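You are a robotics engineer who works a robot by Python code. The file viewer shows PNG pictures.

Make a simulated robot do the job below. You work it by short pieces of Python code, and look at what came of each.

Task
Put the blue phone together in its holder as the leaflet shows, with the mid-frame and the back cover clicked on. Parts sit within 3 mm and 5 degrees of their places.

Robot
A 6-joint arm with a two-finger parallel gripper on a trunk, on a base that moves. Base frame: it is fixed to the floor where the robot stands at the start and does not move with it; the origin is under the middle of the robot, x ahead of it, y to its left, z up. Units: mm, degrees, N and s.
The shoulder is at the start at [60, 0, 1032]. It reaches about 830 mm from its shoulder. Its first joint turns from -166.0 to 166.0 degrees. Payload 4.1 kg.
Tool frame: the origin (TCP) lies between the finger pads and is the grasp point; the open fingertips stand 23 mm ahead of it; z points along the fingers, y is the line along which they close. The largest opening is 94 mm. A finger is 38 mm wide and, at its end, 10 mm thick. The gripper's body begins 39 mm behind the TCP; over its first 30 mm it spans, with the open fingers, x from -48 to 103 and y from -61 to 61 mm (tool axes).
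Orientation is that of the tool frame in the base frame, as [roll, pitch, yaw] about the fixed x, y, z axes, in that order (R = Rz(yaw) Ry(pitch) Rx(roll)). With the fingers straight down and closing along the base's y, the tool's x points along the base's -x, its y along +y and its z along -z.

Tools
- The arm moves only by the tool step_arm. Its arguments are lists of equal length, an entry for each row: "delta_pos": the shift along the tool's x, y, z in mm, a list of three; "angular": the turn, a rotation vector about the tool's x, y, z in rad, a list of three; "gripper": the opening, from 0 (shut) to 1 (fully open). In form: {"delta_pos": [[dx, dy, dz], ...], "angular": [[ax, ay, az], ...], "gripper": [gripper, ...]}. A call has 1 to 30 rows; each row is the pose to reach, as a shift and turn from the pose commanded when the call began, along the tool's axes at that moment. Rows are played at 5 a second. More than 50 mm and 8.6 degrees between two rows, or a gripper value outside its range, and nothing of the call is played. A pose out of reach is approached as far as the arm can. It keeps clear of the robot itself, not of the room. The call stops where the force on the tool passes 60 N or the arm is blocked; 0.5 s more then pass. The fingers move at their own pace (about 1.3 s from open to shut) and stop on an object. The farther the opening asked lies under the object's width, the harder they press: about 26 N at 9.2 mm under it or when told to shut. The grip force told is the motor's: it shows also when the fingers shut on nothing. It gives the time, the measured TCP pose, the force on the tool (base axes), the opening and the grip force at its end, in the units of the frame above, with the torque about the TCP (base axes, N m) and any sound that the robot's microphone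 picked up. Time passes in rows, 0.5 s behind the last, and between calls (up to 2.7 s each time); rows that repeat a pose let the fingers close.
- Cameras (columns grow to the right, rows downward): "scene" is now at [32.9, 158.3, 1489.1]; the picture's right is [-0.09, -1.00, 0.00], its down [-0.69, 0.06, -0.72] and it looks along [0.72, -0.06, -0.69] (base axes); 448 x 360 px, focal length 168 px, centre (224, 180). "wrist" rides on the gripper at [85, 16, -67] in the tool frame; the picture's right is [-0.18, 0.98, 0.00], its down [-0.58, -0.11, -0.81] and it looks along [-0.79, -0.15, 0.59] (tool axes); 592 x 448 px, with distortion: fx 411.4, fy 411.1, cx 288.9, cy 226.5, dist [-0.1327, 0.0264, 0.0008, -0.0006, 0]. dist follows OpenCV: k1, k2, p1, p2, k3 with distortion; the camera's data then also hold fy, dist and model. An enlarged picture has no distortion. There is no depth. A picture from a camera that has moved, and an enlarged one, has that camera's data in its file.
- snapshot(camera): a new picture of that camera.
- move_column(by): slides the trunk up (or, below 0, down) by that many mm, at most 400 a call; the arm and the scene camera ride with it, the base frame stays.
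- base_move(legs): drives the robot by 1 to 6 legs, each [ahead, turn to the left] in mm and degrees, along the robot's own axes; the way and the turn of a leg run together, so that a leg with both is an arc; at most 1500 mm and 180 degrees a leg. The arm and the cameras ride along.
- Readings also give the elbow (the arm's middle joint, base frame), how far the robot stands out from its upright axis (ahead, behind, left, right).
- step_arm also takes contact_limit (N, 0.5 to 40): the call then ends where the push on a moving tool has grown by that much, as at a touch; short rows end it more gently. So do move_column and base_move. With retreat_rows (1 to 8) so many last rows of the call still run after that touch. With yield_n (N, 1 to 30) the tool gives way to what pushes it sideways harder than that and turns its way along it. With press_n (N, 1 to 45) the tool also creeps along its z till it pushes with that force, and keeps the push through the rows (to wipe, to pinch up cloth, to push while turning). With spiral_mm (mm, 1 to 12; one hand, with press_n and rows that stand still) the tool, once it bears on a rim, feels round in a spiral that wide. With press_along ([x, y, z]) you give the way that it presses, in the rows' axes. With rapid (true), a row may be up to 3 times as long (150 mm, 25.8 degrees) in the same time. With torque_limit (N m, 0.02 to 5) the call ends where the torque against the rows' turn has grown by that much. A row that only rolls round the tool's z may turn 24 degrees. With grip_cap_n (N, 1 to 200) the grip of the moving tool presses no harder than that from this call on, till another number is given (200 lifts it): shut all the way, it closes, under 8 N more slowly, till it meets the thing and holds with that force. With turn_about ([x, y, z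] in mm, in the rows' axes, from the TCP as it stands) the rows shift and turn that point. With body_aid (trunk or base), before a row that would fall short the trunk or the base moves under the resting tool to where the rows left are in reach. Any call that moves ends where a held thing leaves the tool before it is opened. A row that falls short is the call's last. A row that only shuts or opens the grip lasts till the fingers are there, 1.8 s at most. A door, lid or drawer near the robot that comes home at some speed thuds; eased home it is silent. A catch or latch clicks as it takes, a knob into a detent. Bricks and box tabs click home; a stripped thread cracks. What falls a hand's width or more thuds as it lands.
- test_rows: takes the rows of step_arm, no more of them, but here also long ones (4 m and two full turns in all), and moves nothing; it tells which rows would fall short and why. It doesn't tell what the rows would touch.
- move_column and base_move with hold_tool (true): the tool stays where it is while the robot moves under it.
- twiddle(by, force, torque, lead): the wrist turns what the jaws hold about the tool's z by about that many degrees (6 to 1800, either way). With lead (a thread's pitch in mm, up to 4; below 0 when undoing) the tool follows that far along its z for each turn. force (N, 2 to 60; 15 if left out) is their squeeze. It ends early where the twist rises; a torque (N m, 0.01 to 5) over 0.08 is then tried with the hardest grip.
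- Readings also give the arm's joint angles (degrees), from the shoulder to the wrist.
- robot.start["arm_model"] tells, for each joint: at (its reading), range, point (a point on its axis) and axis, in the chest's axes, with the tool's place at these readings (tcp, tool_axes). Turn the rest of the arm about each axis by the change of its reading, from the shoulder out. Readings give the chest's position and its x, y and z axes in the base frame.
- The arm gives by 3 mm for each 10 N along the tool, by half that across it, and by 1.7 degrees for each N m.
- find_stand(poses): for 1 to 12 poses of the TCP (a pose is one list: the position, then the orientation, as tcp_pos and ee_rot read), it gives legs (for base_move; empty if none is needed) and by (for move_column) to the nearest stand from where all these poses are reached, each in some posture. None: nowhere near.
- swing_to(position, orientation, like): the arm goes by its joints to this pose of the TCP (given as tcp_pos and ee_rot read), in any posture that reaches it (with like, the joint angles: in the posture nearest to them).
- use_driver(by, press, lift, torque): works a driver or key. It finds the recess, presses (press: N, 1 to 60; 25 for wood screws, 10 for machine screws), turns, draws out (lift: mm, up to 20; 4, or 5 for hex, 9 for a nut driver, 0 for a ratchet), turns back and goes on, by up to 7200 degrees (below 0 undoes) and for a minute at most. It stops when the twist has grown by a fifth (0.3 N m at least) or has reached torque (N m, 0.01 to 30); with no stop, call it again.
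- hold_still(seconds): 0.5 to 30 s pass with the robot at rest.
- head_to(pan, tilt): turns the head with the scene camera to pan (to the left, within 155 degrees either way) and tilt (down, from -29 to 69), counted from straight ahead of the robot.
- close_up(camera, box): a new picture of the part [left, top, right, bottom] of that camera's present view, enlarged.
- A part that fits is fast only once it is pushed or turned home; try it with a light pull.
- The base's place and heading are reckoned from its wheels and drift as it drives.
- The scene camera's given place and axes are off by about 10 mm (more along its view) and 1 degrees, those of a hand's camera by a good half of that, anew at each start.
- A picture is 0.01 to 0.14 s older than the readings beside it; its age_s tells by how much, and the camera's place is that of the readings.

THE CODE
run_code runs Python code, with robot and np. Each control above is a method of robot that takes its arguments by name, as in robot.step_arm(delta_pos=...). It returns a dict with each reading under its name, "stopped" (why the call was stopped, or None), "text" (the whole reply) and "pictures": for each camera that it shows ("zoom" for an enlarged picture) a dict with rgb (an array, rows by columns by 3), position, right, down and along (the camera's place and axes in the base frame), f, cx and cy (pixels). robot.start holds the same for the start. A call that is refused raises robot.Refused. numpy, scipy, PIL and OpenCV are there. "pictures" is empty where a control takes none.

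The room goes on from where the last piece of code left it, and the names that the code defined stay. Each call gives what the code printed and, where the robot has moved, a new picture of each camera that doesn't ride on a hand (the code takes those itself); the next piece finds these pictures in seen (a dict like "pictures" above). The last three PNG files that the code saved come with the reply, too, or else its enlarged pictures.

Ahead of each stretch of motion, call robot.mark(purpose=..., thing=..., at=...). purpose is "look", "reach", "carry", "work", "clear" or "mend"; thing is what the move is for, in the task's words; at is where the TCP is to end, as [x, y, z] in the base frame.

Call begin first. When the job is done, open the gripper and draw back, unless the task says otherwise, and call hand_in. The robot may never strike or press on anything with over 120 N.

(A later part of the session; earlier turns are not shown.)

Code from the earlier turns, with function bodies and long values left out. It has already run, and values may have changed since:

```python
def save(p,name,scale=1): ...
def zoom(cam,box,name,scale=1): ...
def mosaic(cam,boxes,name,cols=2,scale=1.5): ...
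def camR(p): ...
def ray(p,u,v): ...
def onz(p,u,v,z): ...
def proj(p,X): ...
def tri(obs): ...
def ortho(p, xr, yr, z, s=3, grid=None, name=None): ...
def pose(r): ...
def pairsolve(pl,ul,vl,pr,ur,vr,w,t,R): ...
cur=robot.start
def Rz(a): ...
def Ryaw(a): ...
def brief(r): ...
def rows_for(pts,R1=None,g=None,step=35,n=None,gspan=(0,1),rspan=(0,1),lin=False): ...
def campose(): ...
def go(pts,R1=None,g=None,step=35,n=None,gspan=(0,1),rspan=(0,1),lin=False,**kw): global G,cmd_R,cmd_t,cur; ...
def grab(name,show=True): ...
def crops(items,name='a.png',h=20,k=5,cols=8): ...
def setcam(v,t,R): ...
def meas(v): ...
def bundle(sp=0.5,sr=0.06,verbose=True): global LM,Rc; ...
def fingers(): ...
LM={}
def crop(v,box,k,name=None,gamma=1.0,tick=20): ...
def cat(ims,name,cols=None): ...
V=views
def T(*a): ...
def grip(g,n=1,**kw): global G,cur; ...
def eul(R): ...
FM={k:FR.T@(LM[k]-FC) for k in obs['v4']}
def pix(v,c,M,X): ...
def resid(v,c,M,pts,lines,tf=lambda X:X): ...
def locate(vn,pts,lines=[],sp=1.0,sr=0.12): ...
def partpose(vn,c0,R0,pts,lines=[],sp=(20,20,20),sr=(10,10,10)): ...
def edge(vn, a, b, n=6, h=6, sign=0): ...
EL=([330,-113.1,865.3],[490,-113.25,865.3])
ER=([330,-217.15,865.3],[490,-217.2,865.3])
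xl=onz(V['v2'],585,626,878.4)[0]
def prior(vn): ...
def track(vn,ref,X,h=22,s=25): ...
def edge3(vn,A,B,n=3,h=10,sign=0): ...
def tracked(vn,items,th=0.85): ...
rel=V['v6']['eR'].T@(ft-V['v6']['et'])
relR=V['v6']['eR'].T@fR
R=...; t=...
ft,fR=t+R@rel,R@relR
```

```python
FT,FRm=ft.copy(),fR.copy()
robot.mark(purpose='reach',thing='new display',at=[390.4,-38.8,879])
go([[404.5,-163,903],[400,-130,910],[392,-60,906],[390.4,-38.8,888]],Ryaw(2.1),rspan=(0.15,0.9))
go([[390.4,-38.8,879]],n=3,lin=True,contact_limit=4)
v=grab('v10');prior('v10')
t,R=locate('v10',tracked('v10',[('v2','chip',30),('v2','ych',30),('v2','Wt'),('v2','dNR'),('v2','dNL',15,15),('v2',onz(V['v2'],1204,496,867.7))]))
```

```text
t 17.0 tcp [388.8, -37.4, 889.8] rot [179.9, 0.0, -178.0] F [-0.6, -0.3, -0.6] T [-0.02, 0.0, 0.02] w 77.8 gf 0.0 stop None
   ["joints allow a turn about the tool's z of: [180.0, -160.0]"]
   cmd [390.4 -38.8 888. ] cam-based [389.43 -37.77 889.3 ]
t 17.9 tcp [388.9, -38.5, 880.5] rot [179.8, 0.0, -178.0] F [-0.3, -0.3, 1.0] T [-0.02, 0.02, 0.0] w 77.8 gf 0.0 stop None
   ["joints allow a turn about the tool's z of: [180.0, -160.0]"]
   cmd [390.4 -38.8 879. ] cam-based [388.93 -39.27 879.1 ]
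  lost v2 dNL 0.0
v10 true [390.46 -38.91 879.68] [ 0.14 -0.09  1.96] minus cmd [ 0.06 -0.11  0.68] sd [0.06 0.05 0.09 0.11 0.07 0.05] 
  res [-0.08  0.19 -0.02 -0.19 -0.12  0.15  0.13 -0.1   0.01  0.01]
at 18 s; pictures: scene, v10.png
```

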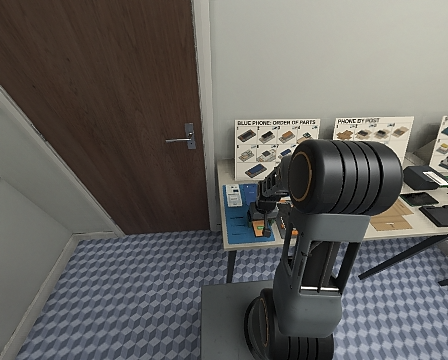

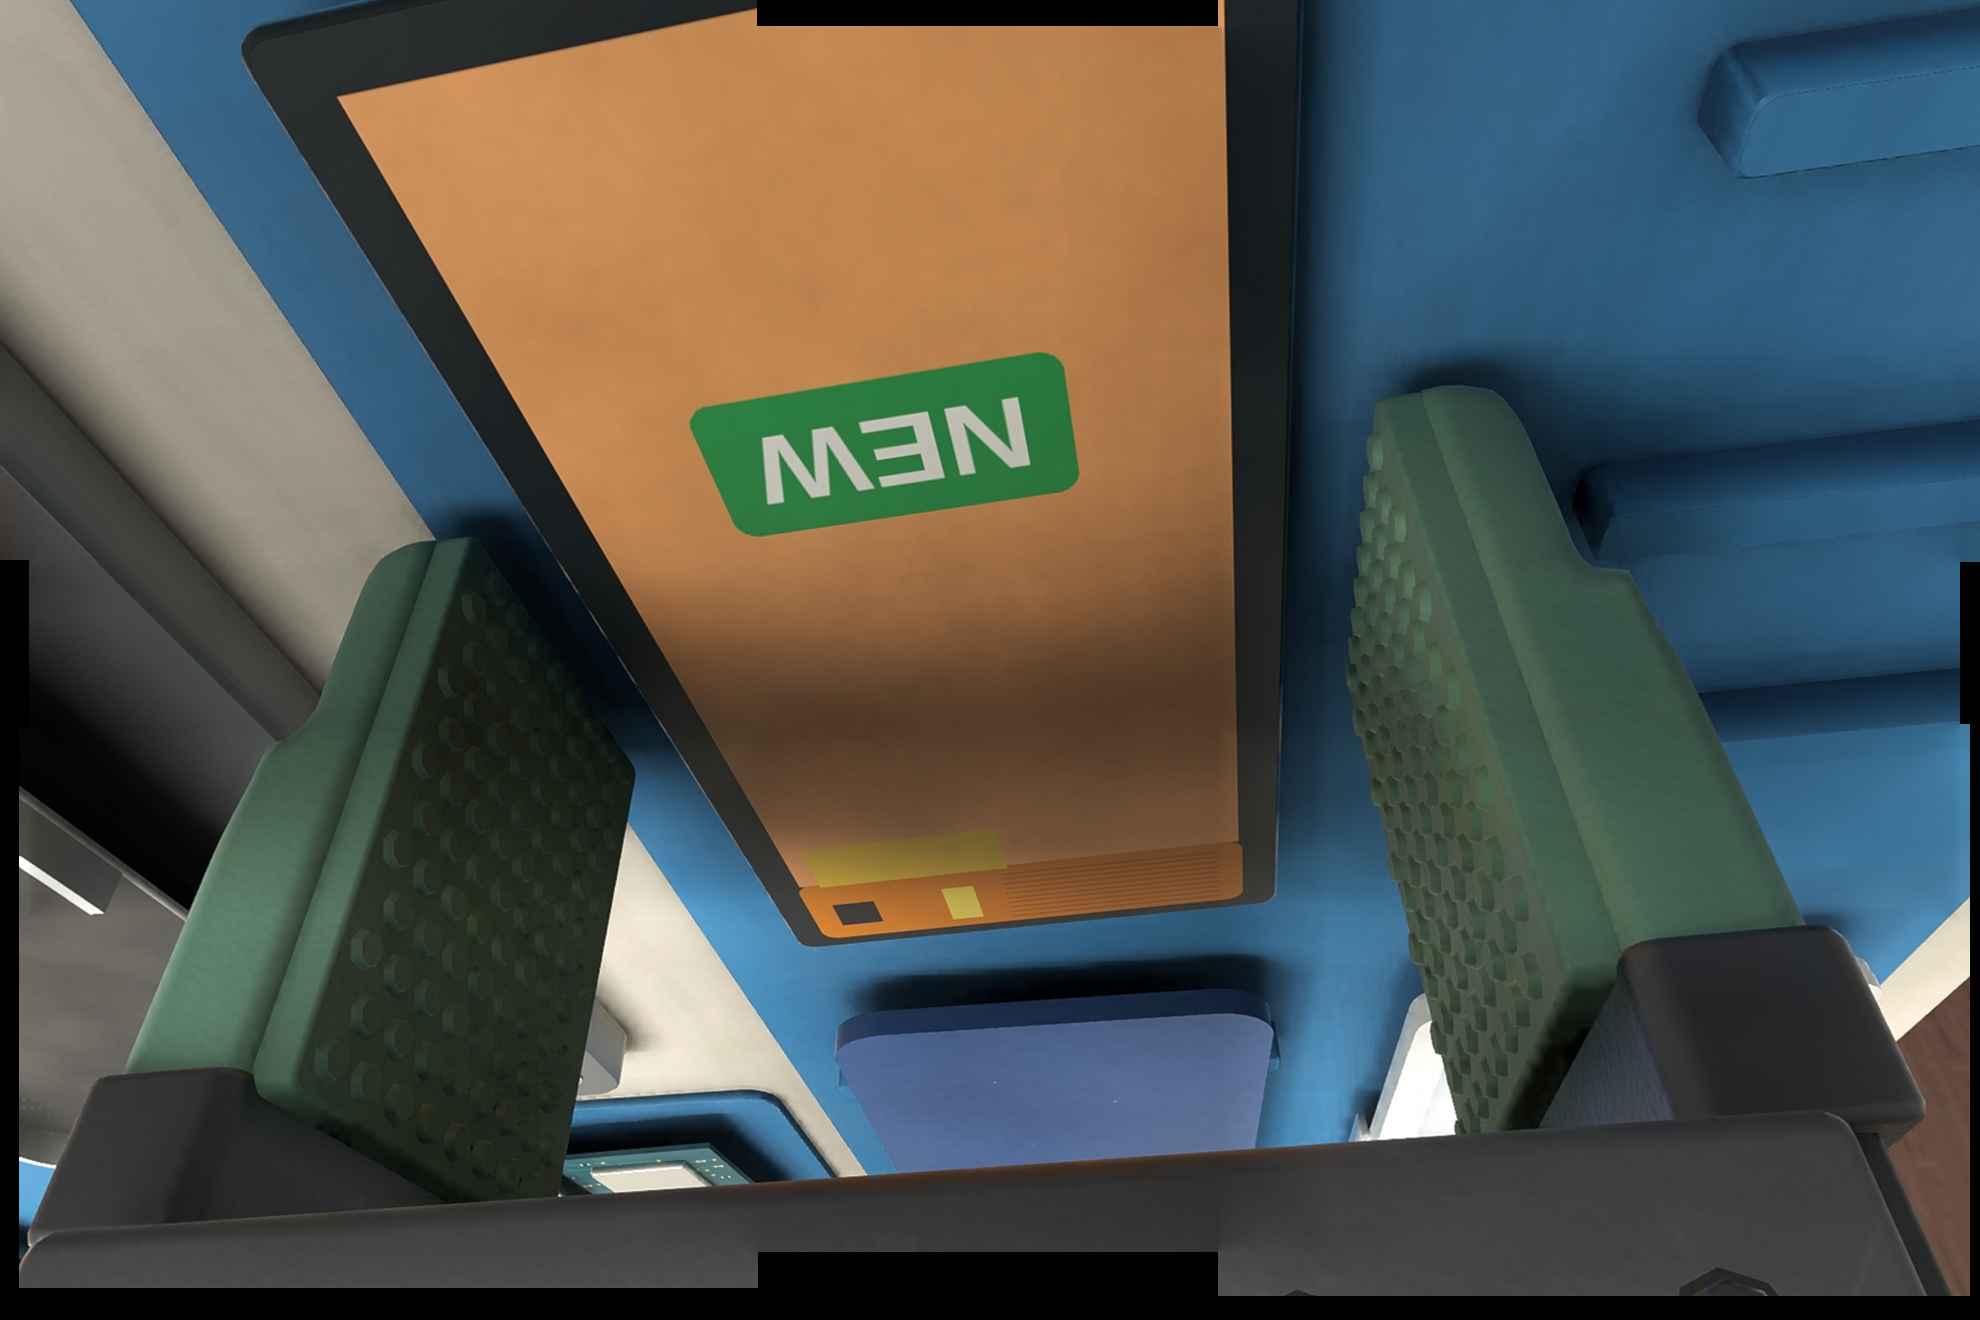

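```python
crop('v10',(15,640,275,940),4.5,'f.png',0.5)
def ony(p,u,v,y):
    o,d=ray(p,u,v); return o+d*(y-o[1])/d[1]
def onx(p,u,v,x):
    o,d=ray(p,u,v); return o+d*(x-o[0])/d[0]
for uv in[(104,912),(123,876),(135,873),(140,872)]: print(ony(V['v10'],*uv,-130.9))
```

```text
[ 404.46 -130.9   881.6 ]
[ 404.75 -130.9   877.04]
[ 406.   -130.9   875.93]
[ 406.55 -130.9   875.48]
at 18 s; pictures: f.png
```

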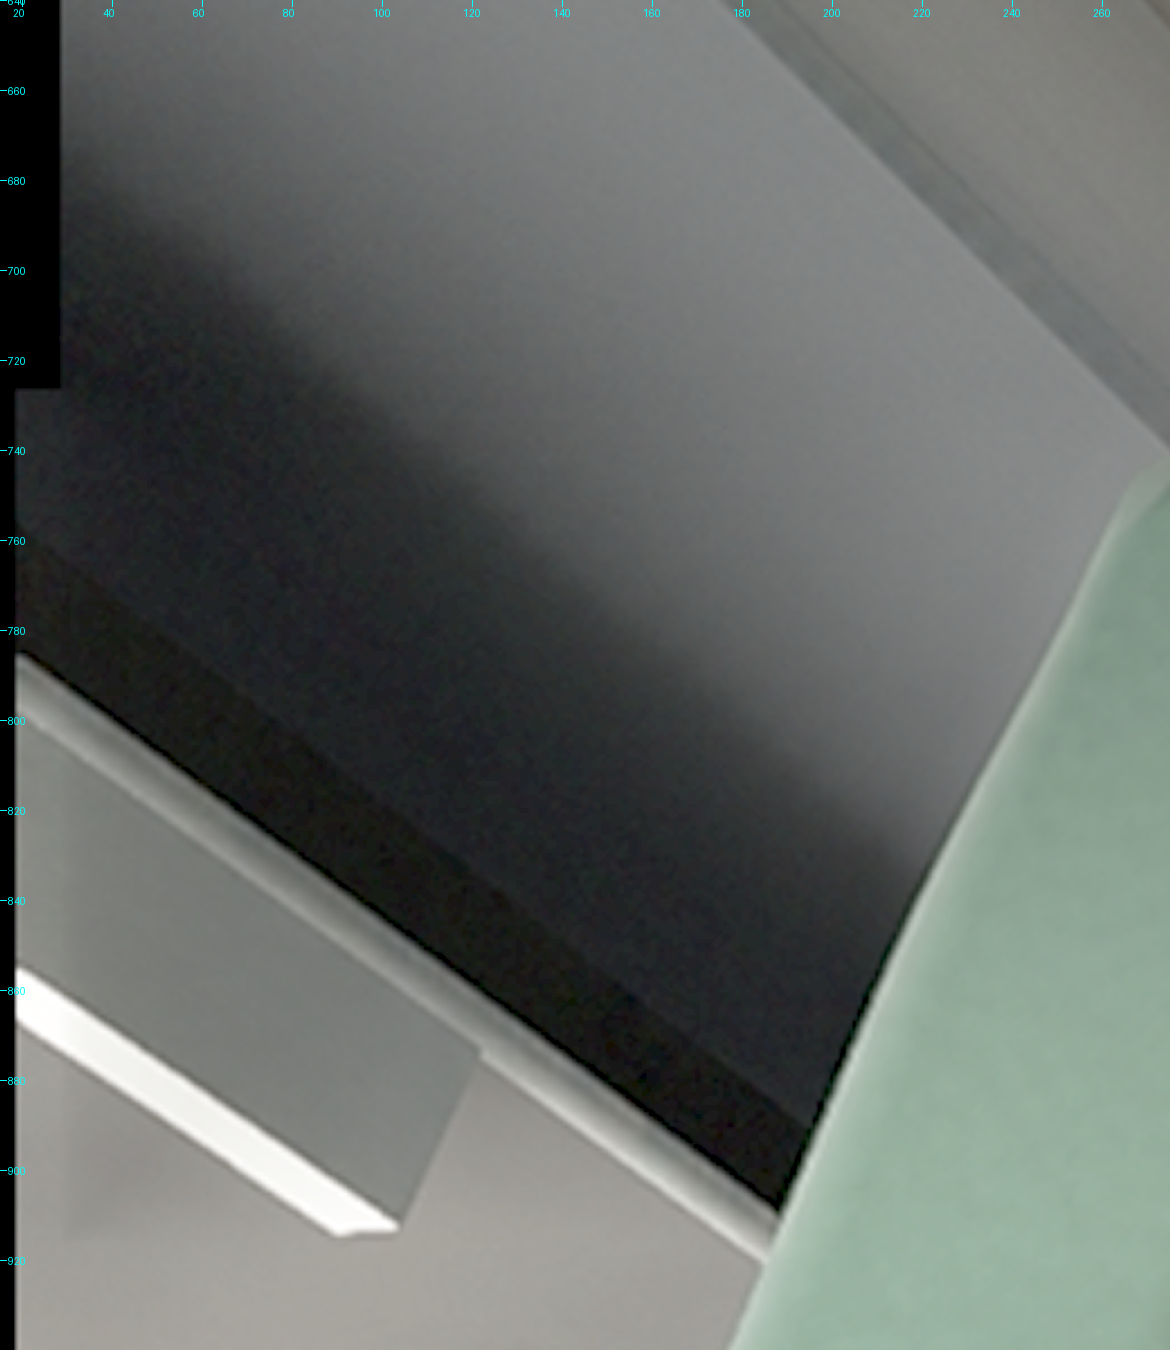

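```python
# display model from the close view
v=V['v10'];zt=LM['chip'][2]
eL=np.array([onz(v,*q,zt) for q in edge('v10',(1297,150),(1278,860),5)]);eR=np.array([onz(v,*q,zt) for q in edge('v10',(275,105),(780,910),5,8)]);eF=np.array([onz(v,*q,zt) for q in edge('v10',(850,943),(1240,905),4,4)])
print(eL,eR,eF,sep='\n')
DC=np.array([390.45,-38.95,zt]);DR=Rz(1.9)
print((eL-DC)@DR,(eR-DC)@DR,(eF-DC)@DR,sep='\n')
LM['Nt']=onz(V['v2'],1204,496,zt)
DM={k:DR.T@(LM[k]-DC) for k in('chip','ych','Wt','dNR','Nt')};print(DM)
grip(0.0,grip_cap_n=11)
if 59<cur['grip_width']<65:
    robot.mark(purpose='carry',thing='new display',at=[410.3,-164.8,896])
    go([[390.6,-40,898],[397,-80,912],[408,-150,911],[410.3,-164.6,902]],Ryaw(0.05),step=30,rspan=(0.15,0.9))
    v=grab('v11')
```

```text
[[348.7   -8.5  867.76]
 [362.23  -8.03 867.76]
 [379.84  -7.81 867.76]
 [403.91  -7.02 867.76]
 [438.64  -5.74 867.76]]
[[335.76 -72.41 867.76]
 [350.28 -71.9  867.76]
 [369.85 -71.24 867.76]
 [397.77 -70.44 867.76]
 [440.31 -68.78 867.76]]
[[450.63 -61.78 867.76]
 [450.17 -43.93 867.76]
 [449.71 -26.58 867.76]
 [449.21  -9.71 867.76]]
[[-40.72  31.82   0.  ]
 [-27.18  31.84   0.  ]
 [ -9.57  31.48   0.  ]
 [ 14.51  31.46   0.  ]
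 [ 49.27  31.59   0.  ]]
[[-55.77 -31.63   0.  ]
 [-41.24 -31.6    0.  ]
 [-21.66 -31.59   0.  ]
 [  6.27 -31.72   0.  ]
 [ 48.85 -31.47   0.  ]]
[[ 59.39 -24.81   0.  ]
 [ 59.52  -6.96   0.  ]
 [ 59.64  10.4    0.  ]
 [ 59.7   27.27   0.  ]]
{'chip': array([ 51.64, -21.71,   0.  ]), 'ych': array([51.79, -7.83,  0.01]), 'Wt': array([-18.2 , -11.44,   0.  ]), 'dNR': array([-55.47, -27.3 ,  -0.03]), 'Nt': array([-17.96,  10.98,   0.  ])}
t 19.3 tcp [388.8, -38.4, 880.3] rot [179.8, 0.0, -178.0] F [-0.1, 0.8, 0.2] T [0.01, 0.0, 0.02] w 63.2 gf 9.7 stop None
   ['mean force: [-0.16, 0.09, -0.02]', "joints allow a turn about the tool's z of: [180.0, -160.0]"]
t 21.3 tcp [409.1, -165.8, 902.9] rot [-179.9, -0.1, 180.0] F [-0.5, 0.8, -0.3] T [0.01, 0.02, 0.0] w 63.2 gf 9.6 stop None
   ["joints allow a turn about the tool's z of: [190.0, -140.0]"]
   cmd [ 410.3 -164.6  902. ] cam-based [ 411.71 -164.53  901.4 ]
at 21 s; pictures: scene, v11.png
```

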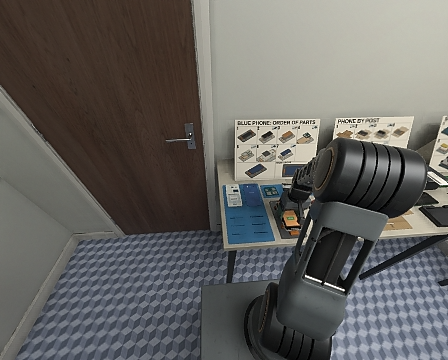

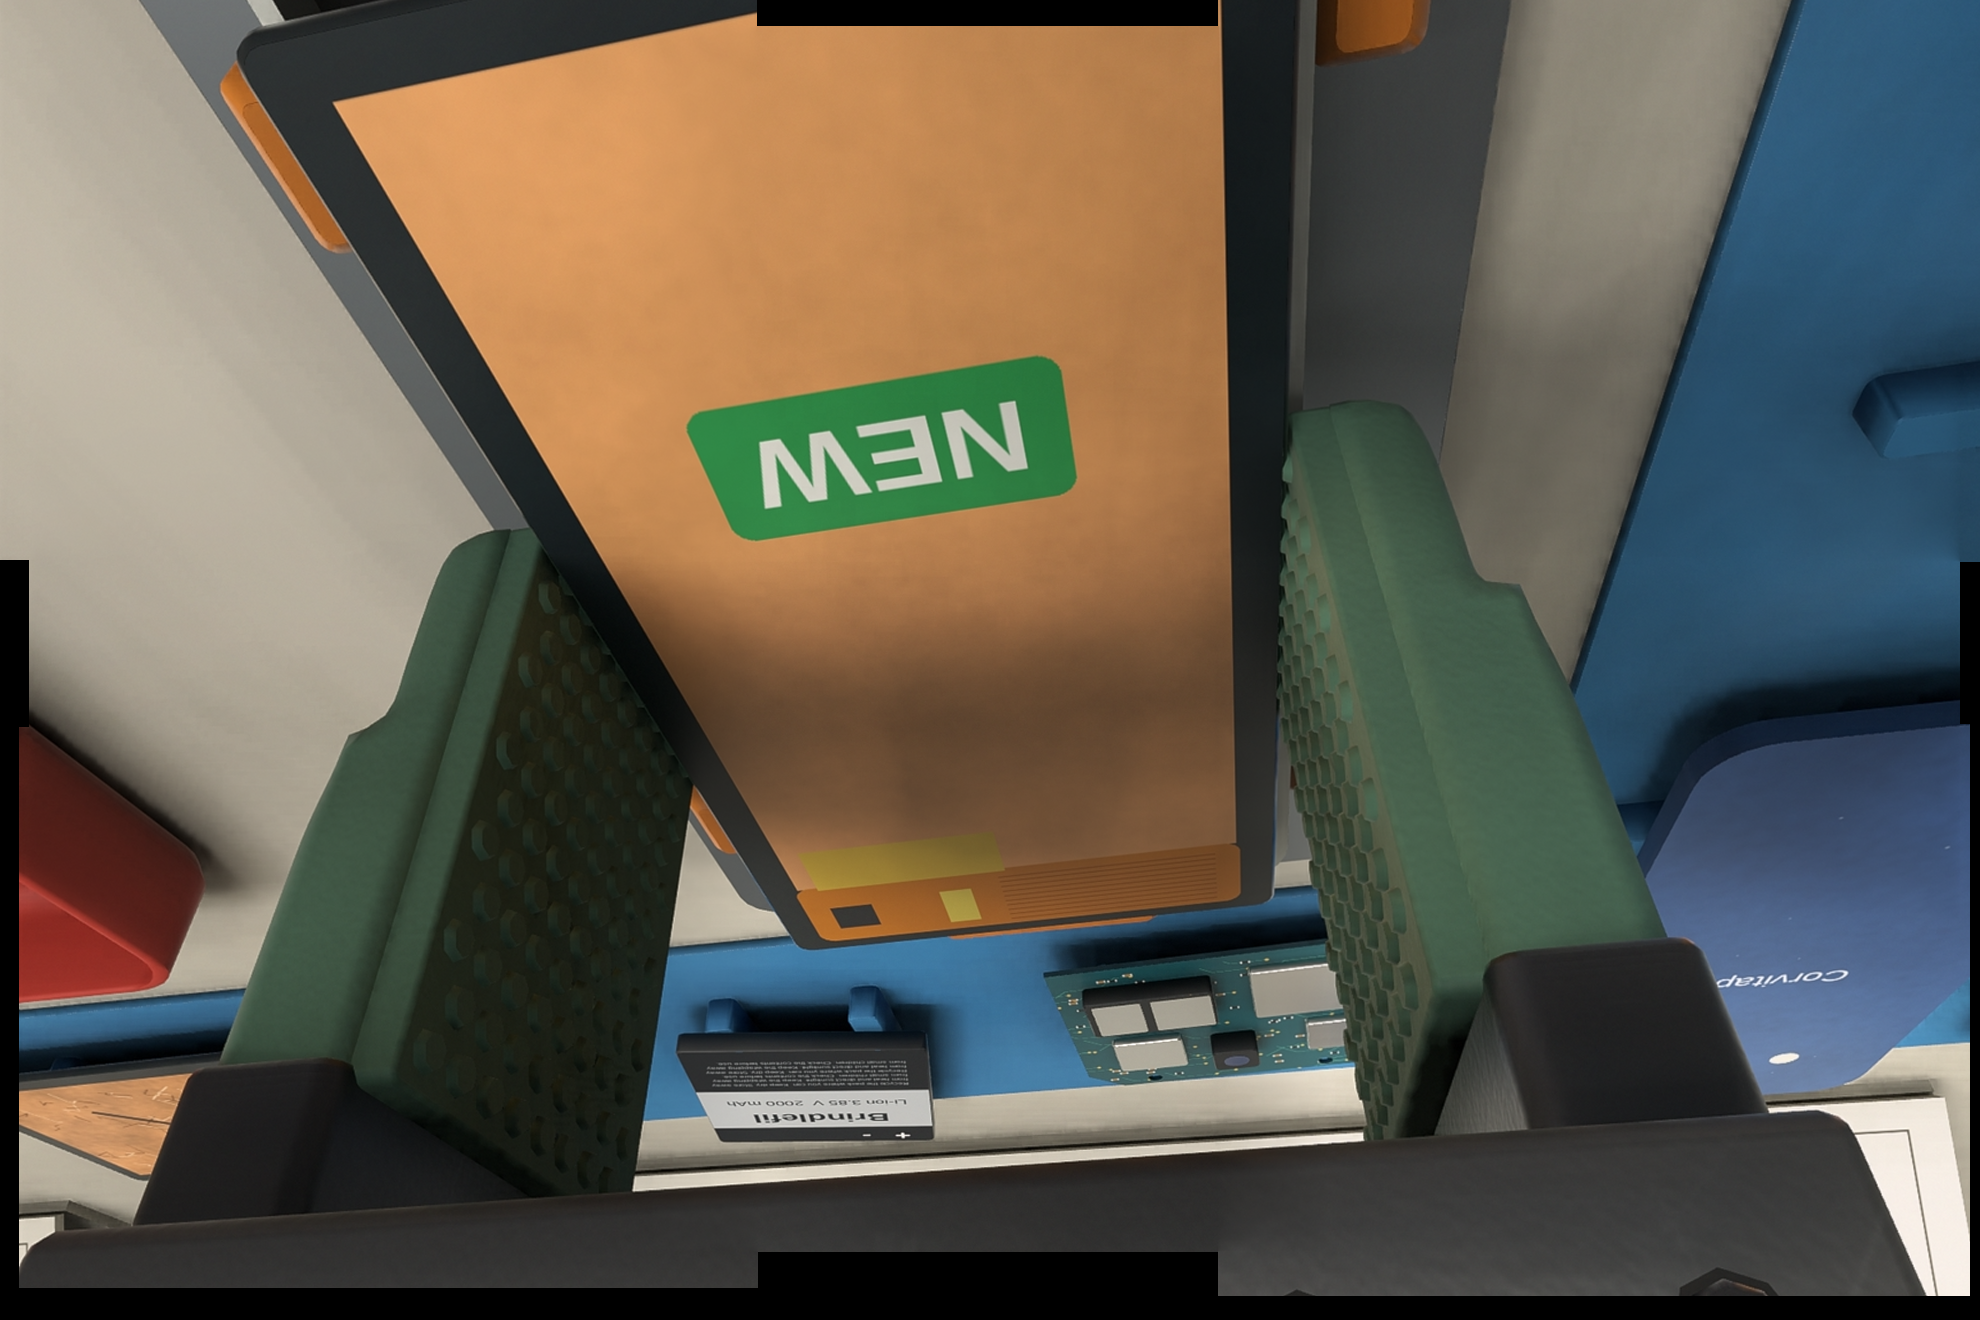

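```python
for k,uv in dict(gNL=(1432,220),gNR=(328,400),gFR=(729,947),gFL=(1342,890),gE1=(955,1024),gE2=(1155,1008)).items(): LM[k]=onz(V['v9'],*uv,878.4)
def ptrack(vn,ref,rt,rR,model,h=22):
    # track points of a held part: same place in the picture as in ref
    v=V[vn];r=V[ref];keep={k:v[k] for k in('position','right','down','along')}
    for k in keep: v[k]=r[k]
    out=[]
    for k,m in model.items():
        uv,q=track(vn,ref,rR@m+rt,h)
        if q>0.85: out.append((m,uv))
        else: print('  lost',k,q)
    v.update(keep);return out
def holder_locate(vn,extra=[]):
    prior(vn)
    pts=tracked(vn,[('v6','lens'),('v6','bplus',10),('v9','gNL',16),('v9','gNR',12),('v9','gFR',8),('v9','sFL',14),('v2','flash')]+extra,0.88)
    import io,contextlib
    with contextlib.redirect_stdout(io.StringIO()): locate(vn,pts)
    x=V[vn]['et'][0]
    ln=[edge3(vn,[x-40,-113.13,865.3],[x-18,-113.16,865.3],3,5),edge3(vn,[x-54,-217.15,865.3],[x-42,-217.15,865.3],2,5)]
    return locate(vn,pts,ln)
t,R=holder_locate('v11')
dt,dR=partpose('v11',t+[0,0,-12],np.eye(3),ptrack('v11','v10',DC,DR,DM,30))
print('frame',FT,eul(FRm))
```

```text
lost v9 gNR 0.82
  lost v9 gFR 0.68
  lost v9 sFL 0.0
v11 true [ 411.22 -165.26  901.51] [-0.11 -0.02  0.04] minus cmd [ 0.92 -0.66 -0.49] sd [0.07 0.06 0.06 0.06 0.03 0.02] 
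  res [-0.09 -1.76  0.21  0.42  1.31  0.16 -0.11  1.19 -2.95  1.14  0.73  0.17 -0.4 ]
part [ 411.31 -165.59  889.87] [-0.55  0.13 -0.09] rel to tcp [  0.09  -0.32 -11.64] [-0.44  0.15 -0.13] sd [0.07 0.05 0.09 0.23 0.09 0.07] 
  res [-0.04 -0.17  0.02  0.17  0.09  0.09 -0.01 -0.01 -0.05 -0.08]
frame [ 410.28 -164.84  881.87] [-0.06 -0.03  0.09]
at 21 s; pictures: none, as the robot has not moved
```

```python
rel=V['v11']['eR'].T@(dt-V['v11']['et']);relR=V['v11']['eR'].T@dR
go([[410.0,-164.4,898],[410.0,-164.4,895.6]],n=5,lin=True,contact_limit=3)
v=grab('v12')
t,R=holder_locate('v12');print(t+R@rel,eul(R@relR))
```

```text
t 23.0 tcp [409.8, -165.3, 897.8] rot [-179.9, 0.0, 180.0] F [0.9, -0.7, 0.7] T [0.01, 0.03, 0.02] w 63.2 gf 9.5 stop stopped in row 5: the force on the tool changed by as much as was asked; the commanded pose now lies on the row's line, as far along as the tool got
   ["joints allow a turn about the tool's z of: [190.0, -140.0]", "stopped in row 5: the force on the tool changed by as much as was asked; the commanded pose now lies on the row's line, as far along as the tool got"]
   cmd [ 410.  -164.4  895.6] cam-based [ 409.81 -164.83  897.3 ]
  lost v9 gNR 0.85
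  lost v9 sFL 0.21
v12 true [ 410.58 -164.85  897.36] [-0.17 -0.08  0.03] minus cmd [ 0.77  0.21 -0.19] sd [0.06 0.05 0.05 0.05 0.03 0.02] 
  res [ 0.45 -0.7   0.55 -0.53  1.15 -0.07 -0.48  0.87 -0.66  0.79 -2.81  1.01  0.83  0.21 -0.11]
[ 410.69 -165.21  885.72] [-0.61  0.07 -0.1 ]
at 23 s; pictures: scene, v12.png
```

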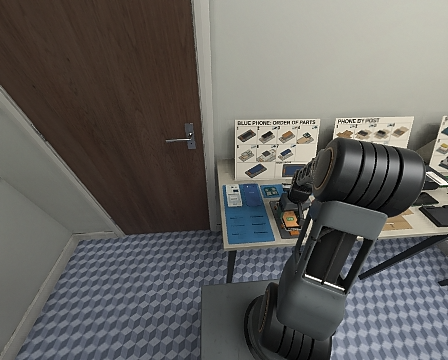

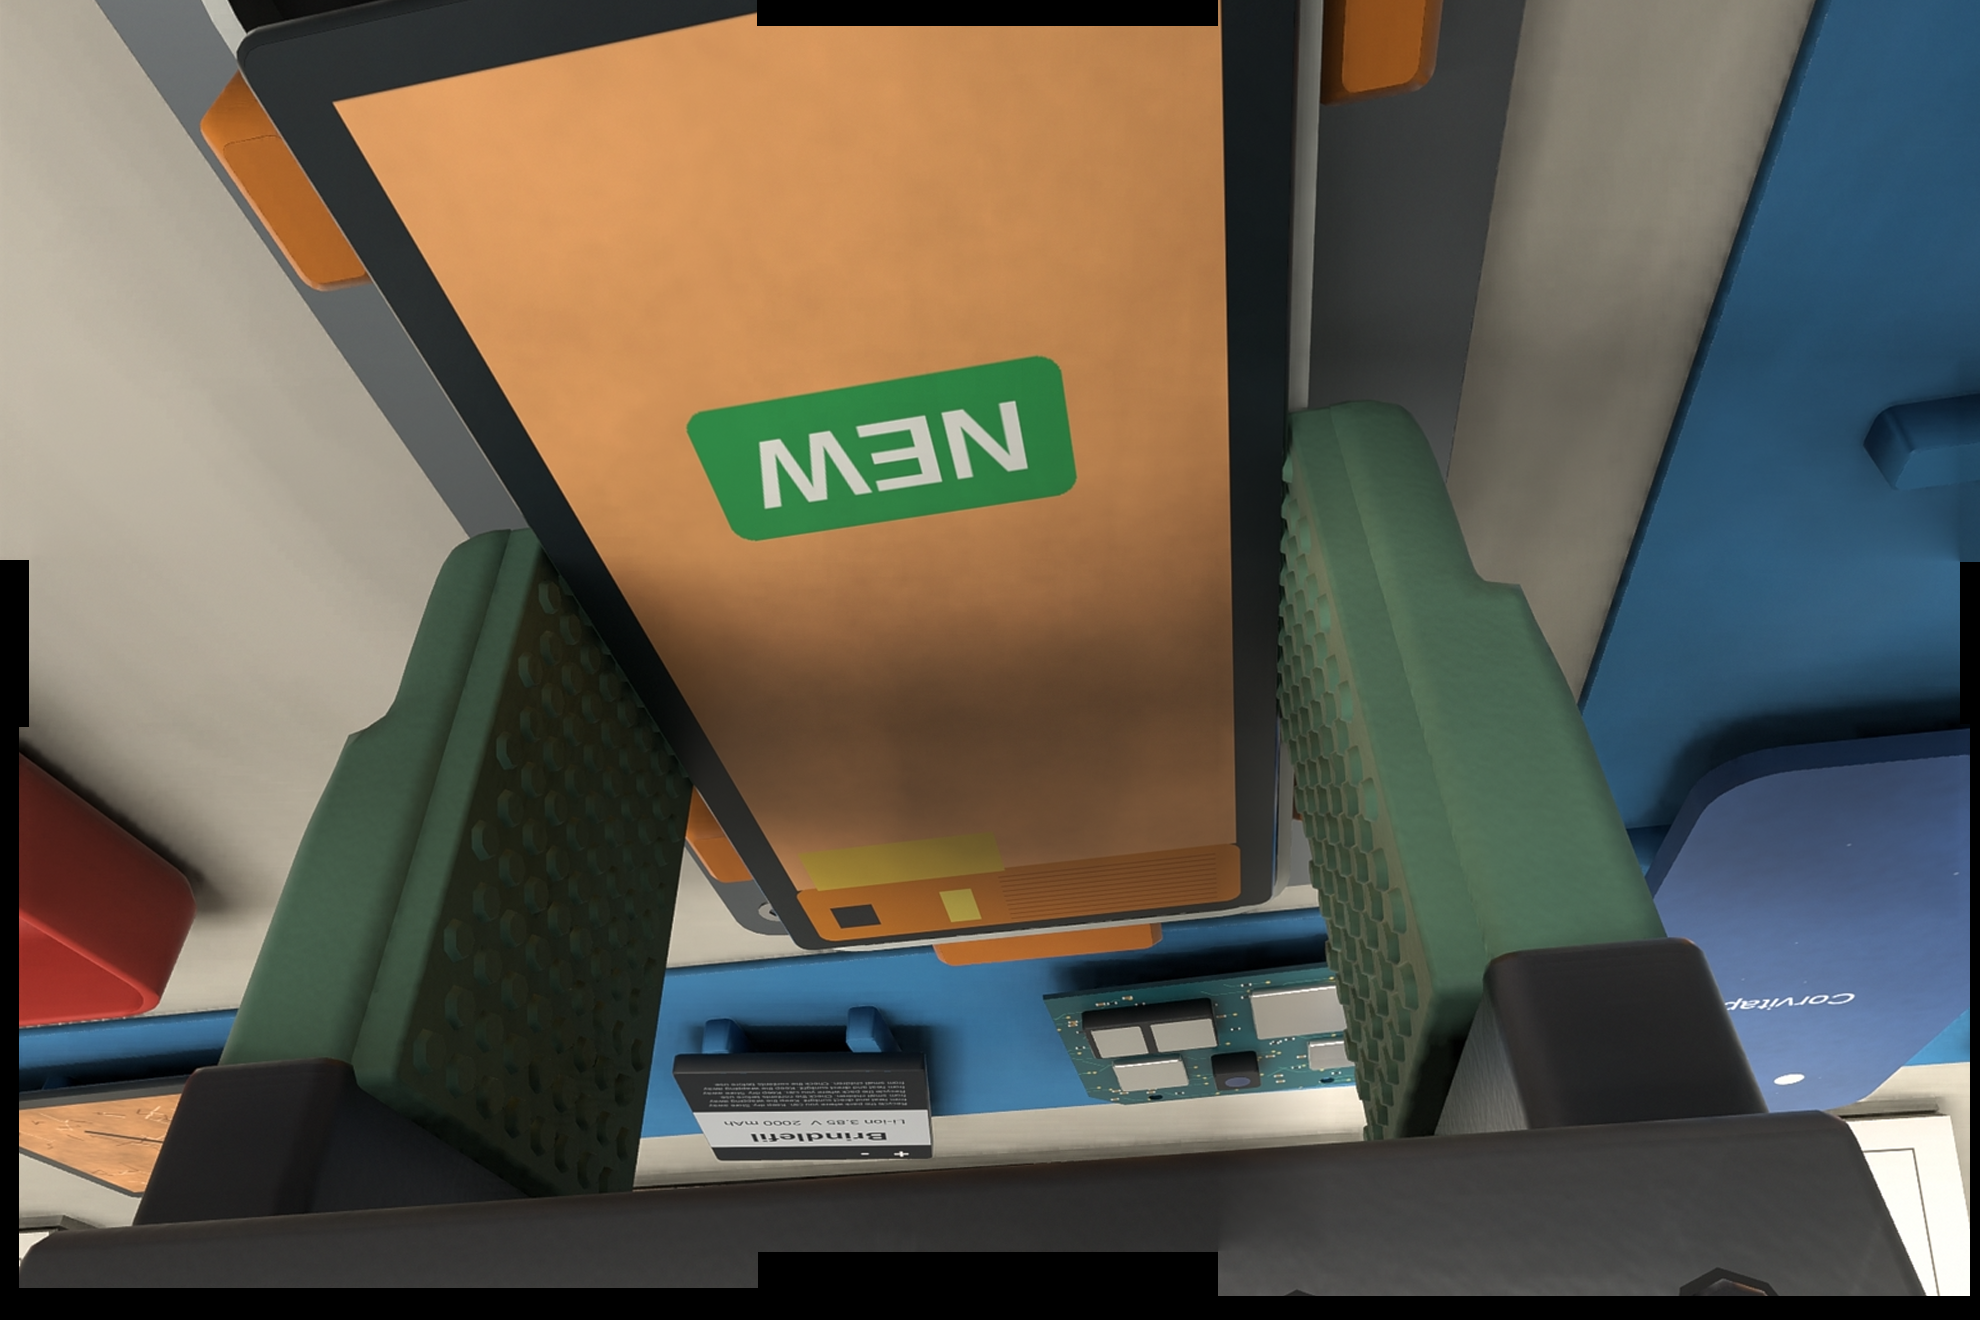

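```python
TIP=15.4;cmd_t=np.array([410.0,-164.4,897.3])
v=V['v12']
print(np.array([onz(v,*q,FT[2]) for q in edge('v12',(1319,130),(1309,385),4,4)]))
print(np.array([onz(v,*q,FT[2]) for q in edge('v12',(960,941),(1140,925),3,3)]))
print(np.array([onz(v,*q,FT[2]) for q in edge('v12',(206,8),(228,42),2,4)]))
print(np.array([onz(V['v9'],*q,FT[2]) for q in edge('v9',(1335,270),(1315,590),4,4)]))
print(np.array([onz(V['v9'],*q,FT[2]) for q in edge('v9',(960,1007),(1140,990),3,3)]))
print(np.array([onz(V['v9'],*q,FT[2]) for q in edge('v9',(255,205),(460,515),4,4)]))
```

```text
[[ 370.63 -131.28  881.87]
 [ 376.79 -131.24  881.87]
 [ 383.72 -131.22  881.87]
 [ 391.57 -131.2   881.87]]
[[ 479.4  -176.41  881.87]
 [ 479.34 -163.57  881.87]
 [ 479.22 -150.99  881.87]]
[[ 350.03 -199.16  881.87]
 [ 352.09 -199.26  881.87]]
[[ 370.49 -131.13  881.87]
 [ 379.24 -131.1   881.87]
 [ 389.58 -131.05  881.87]
 [ 401.95 -131.02  881.87]]
[[ 479.36 -176.95  881.87]
 [ 479.37 -164.06  881.87]
 [ 479.38 -151.43  881.87]]
[[ 353.01 -199.22  881.87]
 [ 360.56 -199.2   881.87]
 [ 369.4  -199.34  881.87]
 [ 380.05 -200.01  881.87]]
at 23 s; pictures: none, as the robot has not moved
```

```python
FT=np.array([410.35,-165.1,881.87])
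robot.mark(purpose='clear',thing='new display',at=[410,-164.4,905])
grip(77/94)
v=grab('v13')
t,R=holder_locate('v13')
```

```text
t 23.8 tcp [409.8, -165.3, 897.8] rot [-179.9, 0.0, 180.0] F [-0.2, 0.8, -0.3] T [0.01, -0.04, 0.0] w 77.2 gf 0.0 stop None
   ['mean force: [0.05, -0.21, 0.22]', "joints allow a turn about the tool's z of: [190.0, -140.0]"]
  lost v9 gNR 0.85
  lost v2 flash 0.09
v13 true [ 410.52 -164.78  897.29] [-0.19 -0.08  0.06] minus cmd [ 0.52 -0.38 -0.01] sd [0.07 0.06 0.06 0.07 0.03 0.03] 
  res [ 0.02 -0.67 -0.07 -0.75  1.1  -0.19 -0.09  0.91 -0.08  1.17 -2.62  0.95  0.52  0.2   0.08]
at 24 s; pictures: scene, v13.png
```

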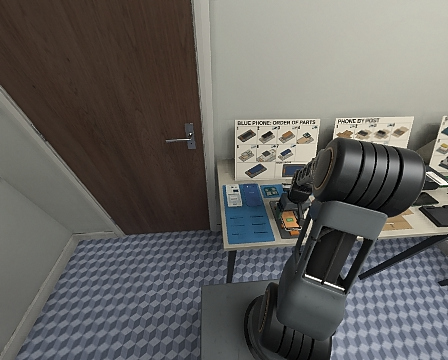

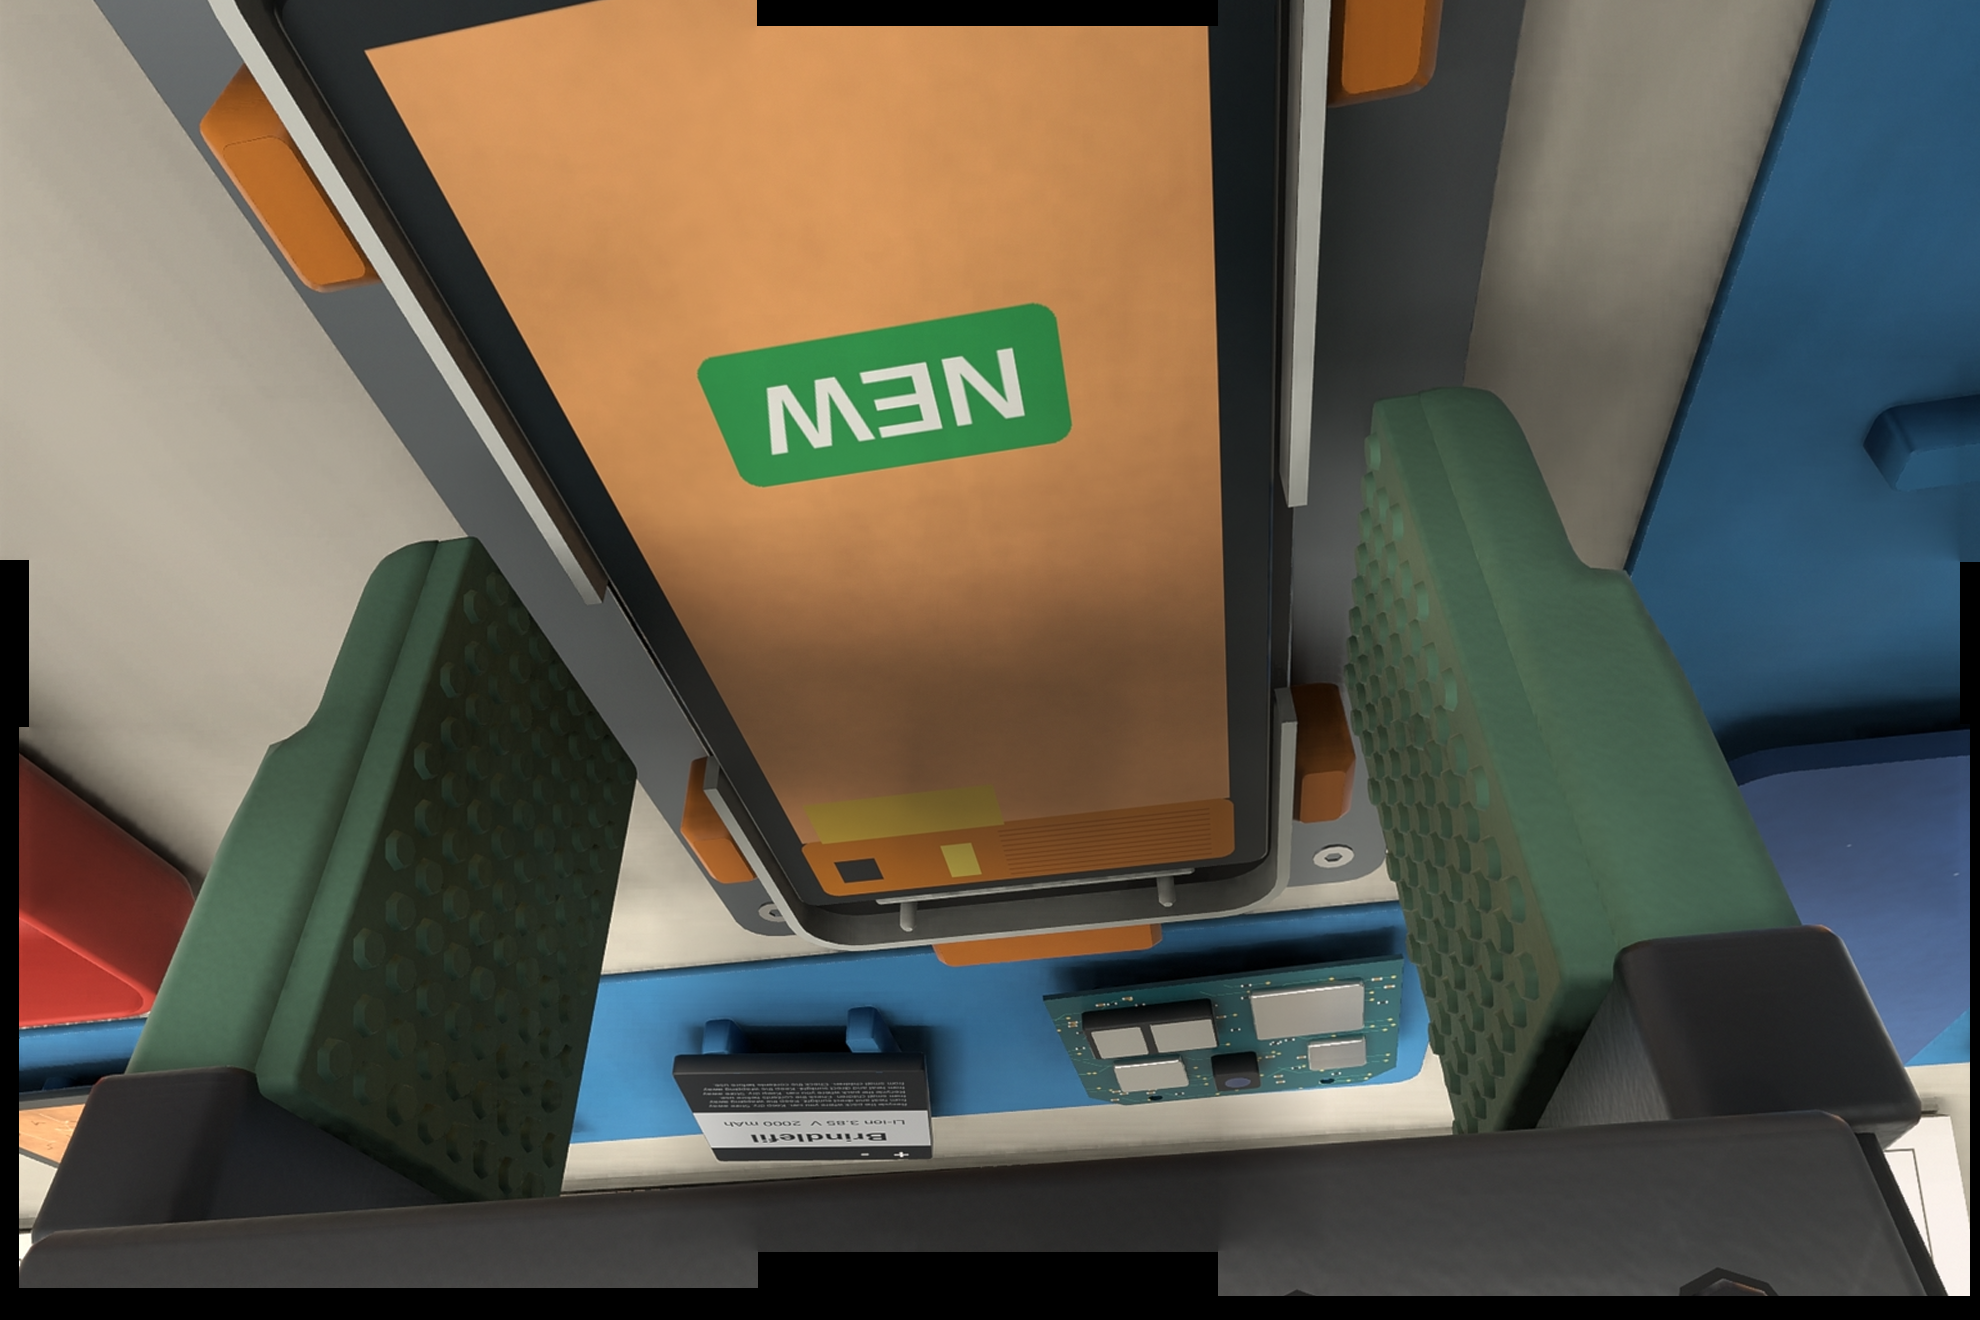

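```python
def mtrack(vn,ref,rt,rR,gt,gR,model,h=22,s=25,th=0.85):
    # part seen at pose (rt,rR) in ref, guessed at (gt,gR) in vn
    v=V[vn];keep={k:v[k] for k in('position','right','down','along')}
    A=rR@gR.T
    v['position']=A@(v['position']-gt)+rt
    for k in('right','down','along'): v[k]=A@v[k]
    out=[]
    for k,m in model.items():
        uv,q=track(vn,ref,rR@m+rt,h,s)
        if q>th: out.append((m,uv))
        else: print('  lost',k,round(float(q),2))
    v.update(keep);return out
g=np.array([410.5,-165.2,879.8])
dt,dR=partpose('v13',g,np.eye(3),mtrack('v13','v10',DC,DR,g,np.eye(3),DM,24,15))
ft,fR=partpose('v13',FT,np.eye(3),[(FM[k],uv) for k,uv in dict(n1=(1289.7,506.5),n0=(1307,504),m1=(601.5,601.5),m0=(587,603.5),m2=(716,788.5),m3=(703.7,790),n2=(1282.5,723.5),n3=(1296.5,722),pR=(907.5,931.5),pL=(1167.5,906.5)).items()],sp=(1,1,.3),sr=(.1,.1,1))
crop('v13',(1020,930,1440,1130),4,'e.png',0.7)
crop('v2',(680,950,1000,1110),5,'f.png',0.7)
```

```text
part [ 410.62 -165.11  878.89] [-0.11 -0.03  0.05] rel to tcp [  0.07  -0.27 -18.4 ] [ 0.08  0.05 -0.01] sd [0.07 0.05 0.1  0.25 0.09 0.07] 
  res [-0.04 -0.05  0.04  0.03  0.05  0.09  0.   -0.03 -0.06 -0.04]
part [ 410.29 -164.63  881.9 ] [-0.08 -0.07 -0.19] rel to tcp [ -0.25   0.21 -15.38] [ 0.11  0.02 -0.24] sd [0.08 0.04 0.07 0.07 0.06 0.06] 
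  res [-0.58  0.2   0.39  1.03  0.15  0.02 -0.18  0.28 -0.15 -0.64 -0.6  -0.55 -0.3  -0.61  0.53 -0.5   0.02 -0.07  0.85  0.49]
at 24 s; pictures: e.png, f.png
```

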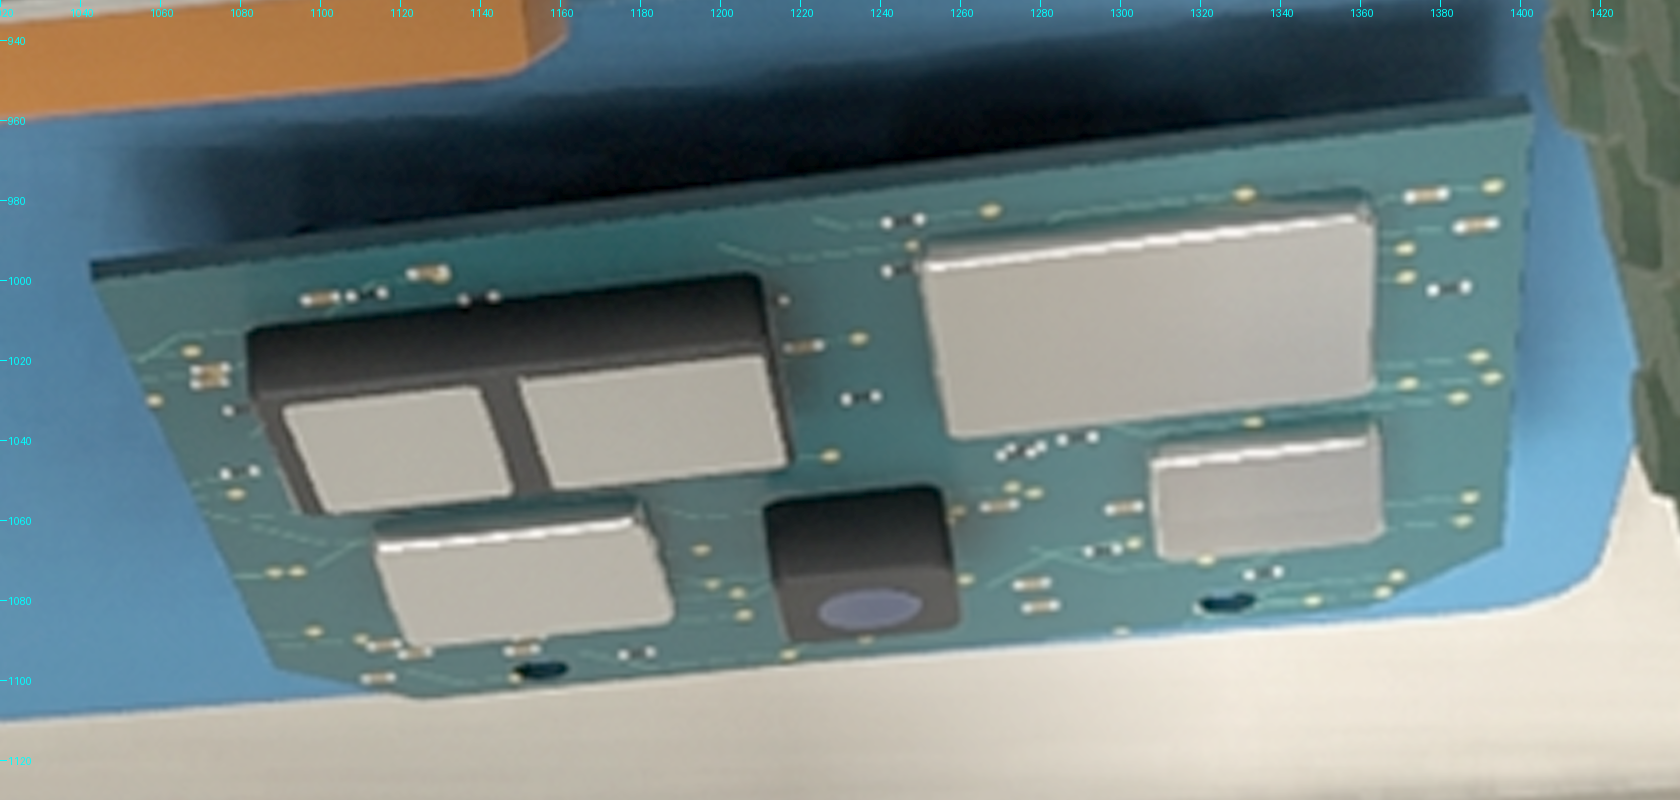

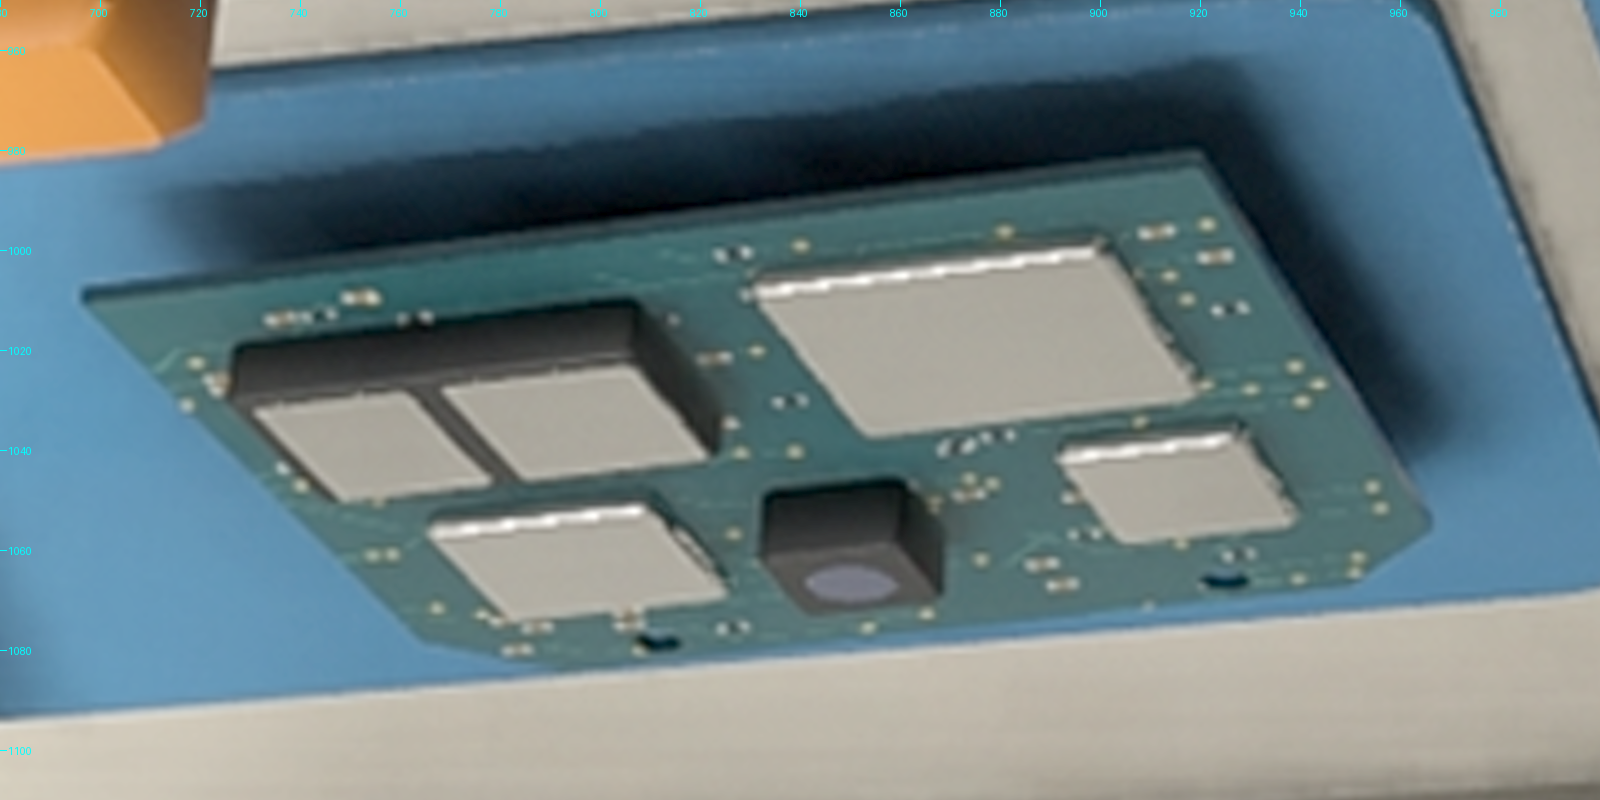

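```python
FT,FRm=ft.copy(),fR.copy()
pr=[((1393.2,976.5),(921.5,994.6)),((1067.8,1017.6),(719.2,1022.4)),((1348.2,1080),(939.6,1065.6)),((1098.5,1087.8),(767.5,1071.6)),((1227.5,1043.8),(839,1040.2)),((1403,958.5),(920.5,983.5)),((1042.8,1000.5),(696.4,1010.5))]
for a,b in pr: print(T('v13',*a,'v2',*b))
zb=np.mean([T('v13',*a,'v2',*b)[0][2] for a,b in pr[:5]])
cat([ortho(V['v13'],(520,600),(-180,-95),zb,s=9,grid=10),ortho(V['v13'],(530,610),(-270,-185),LM['bplus'][2],s=9,grid=10)],'e.png')
```

```text
(array([ 536.49, -108.64,  866.34]), [0.01, 0.01])
(array([ 542.23, -167.51,  866.28]), [0.05, 0.05])
(array([ 584.73, -113.57,  866.41]), [0.01, 0.01])
(array([ 578.73, -165.31,  866.26]), [0.03, 0.03])
(array([ 560.72, -138.12,  866.32]), [0.01, 0.01])
(array([ 530.05, -107.52,  866.2 ]), [0.06, 0.06])
(array([ 534.07, -171.16,  866.12]), [0.12, 0.12])
at 24 s; pictures: e.png
```

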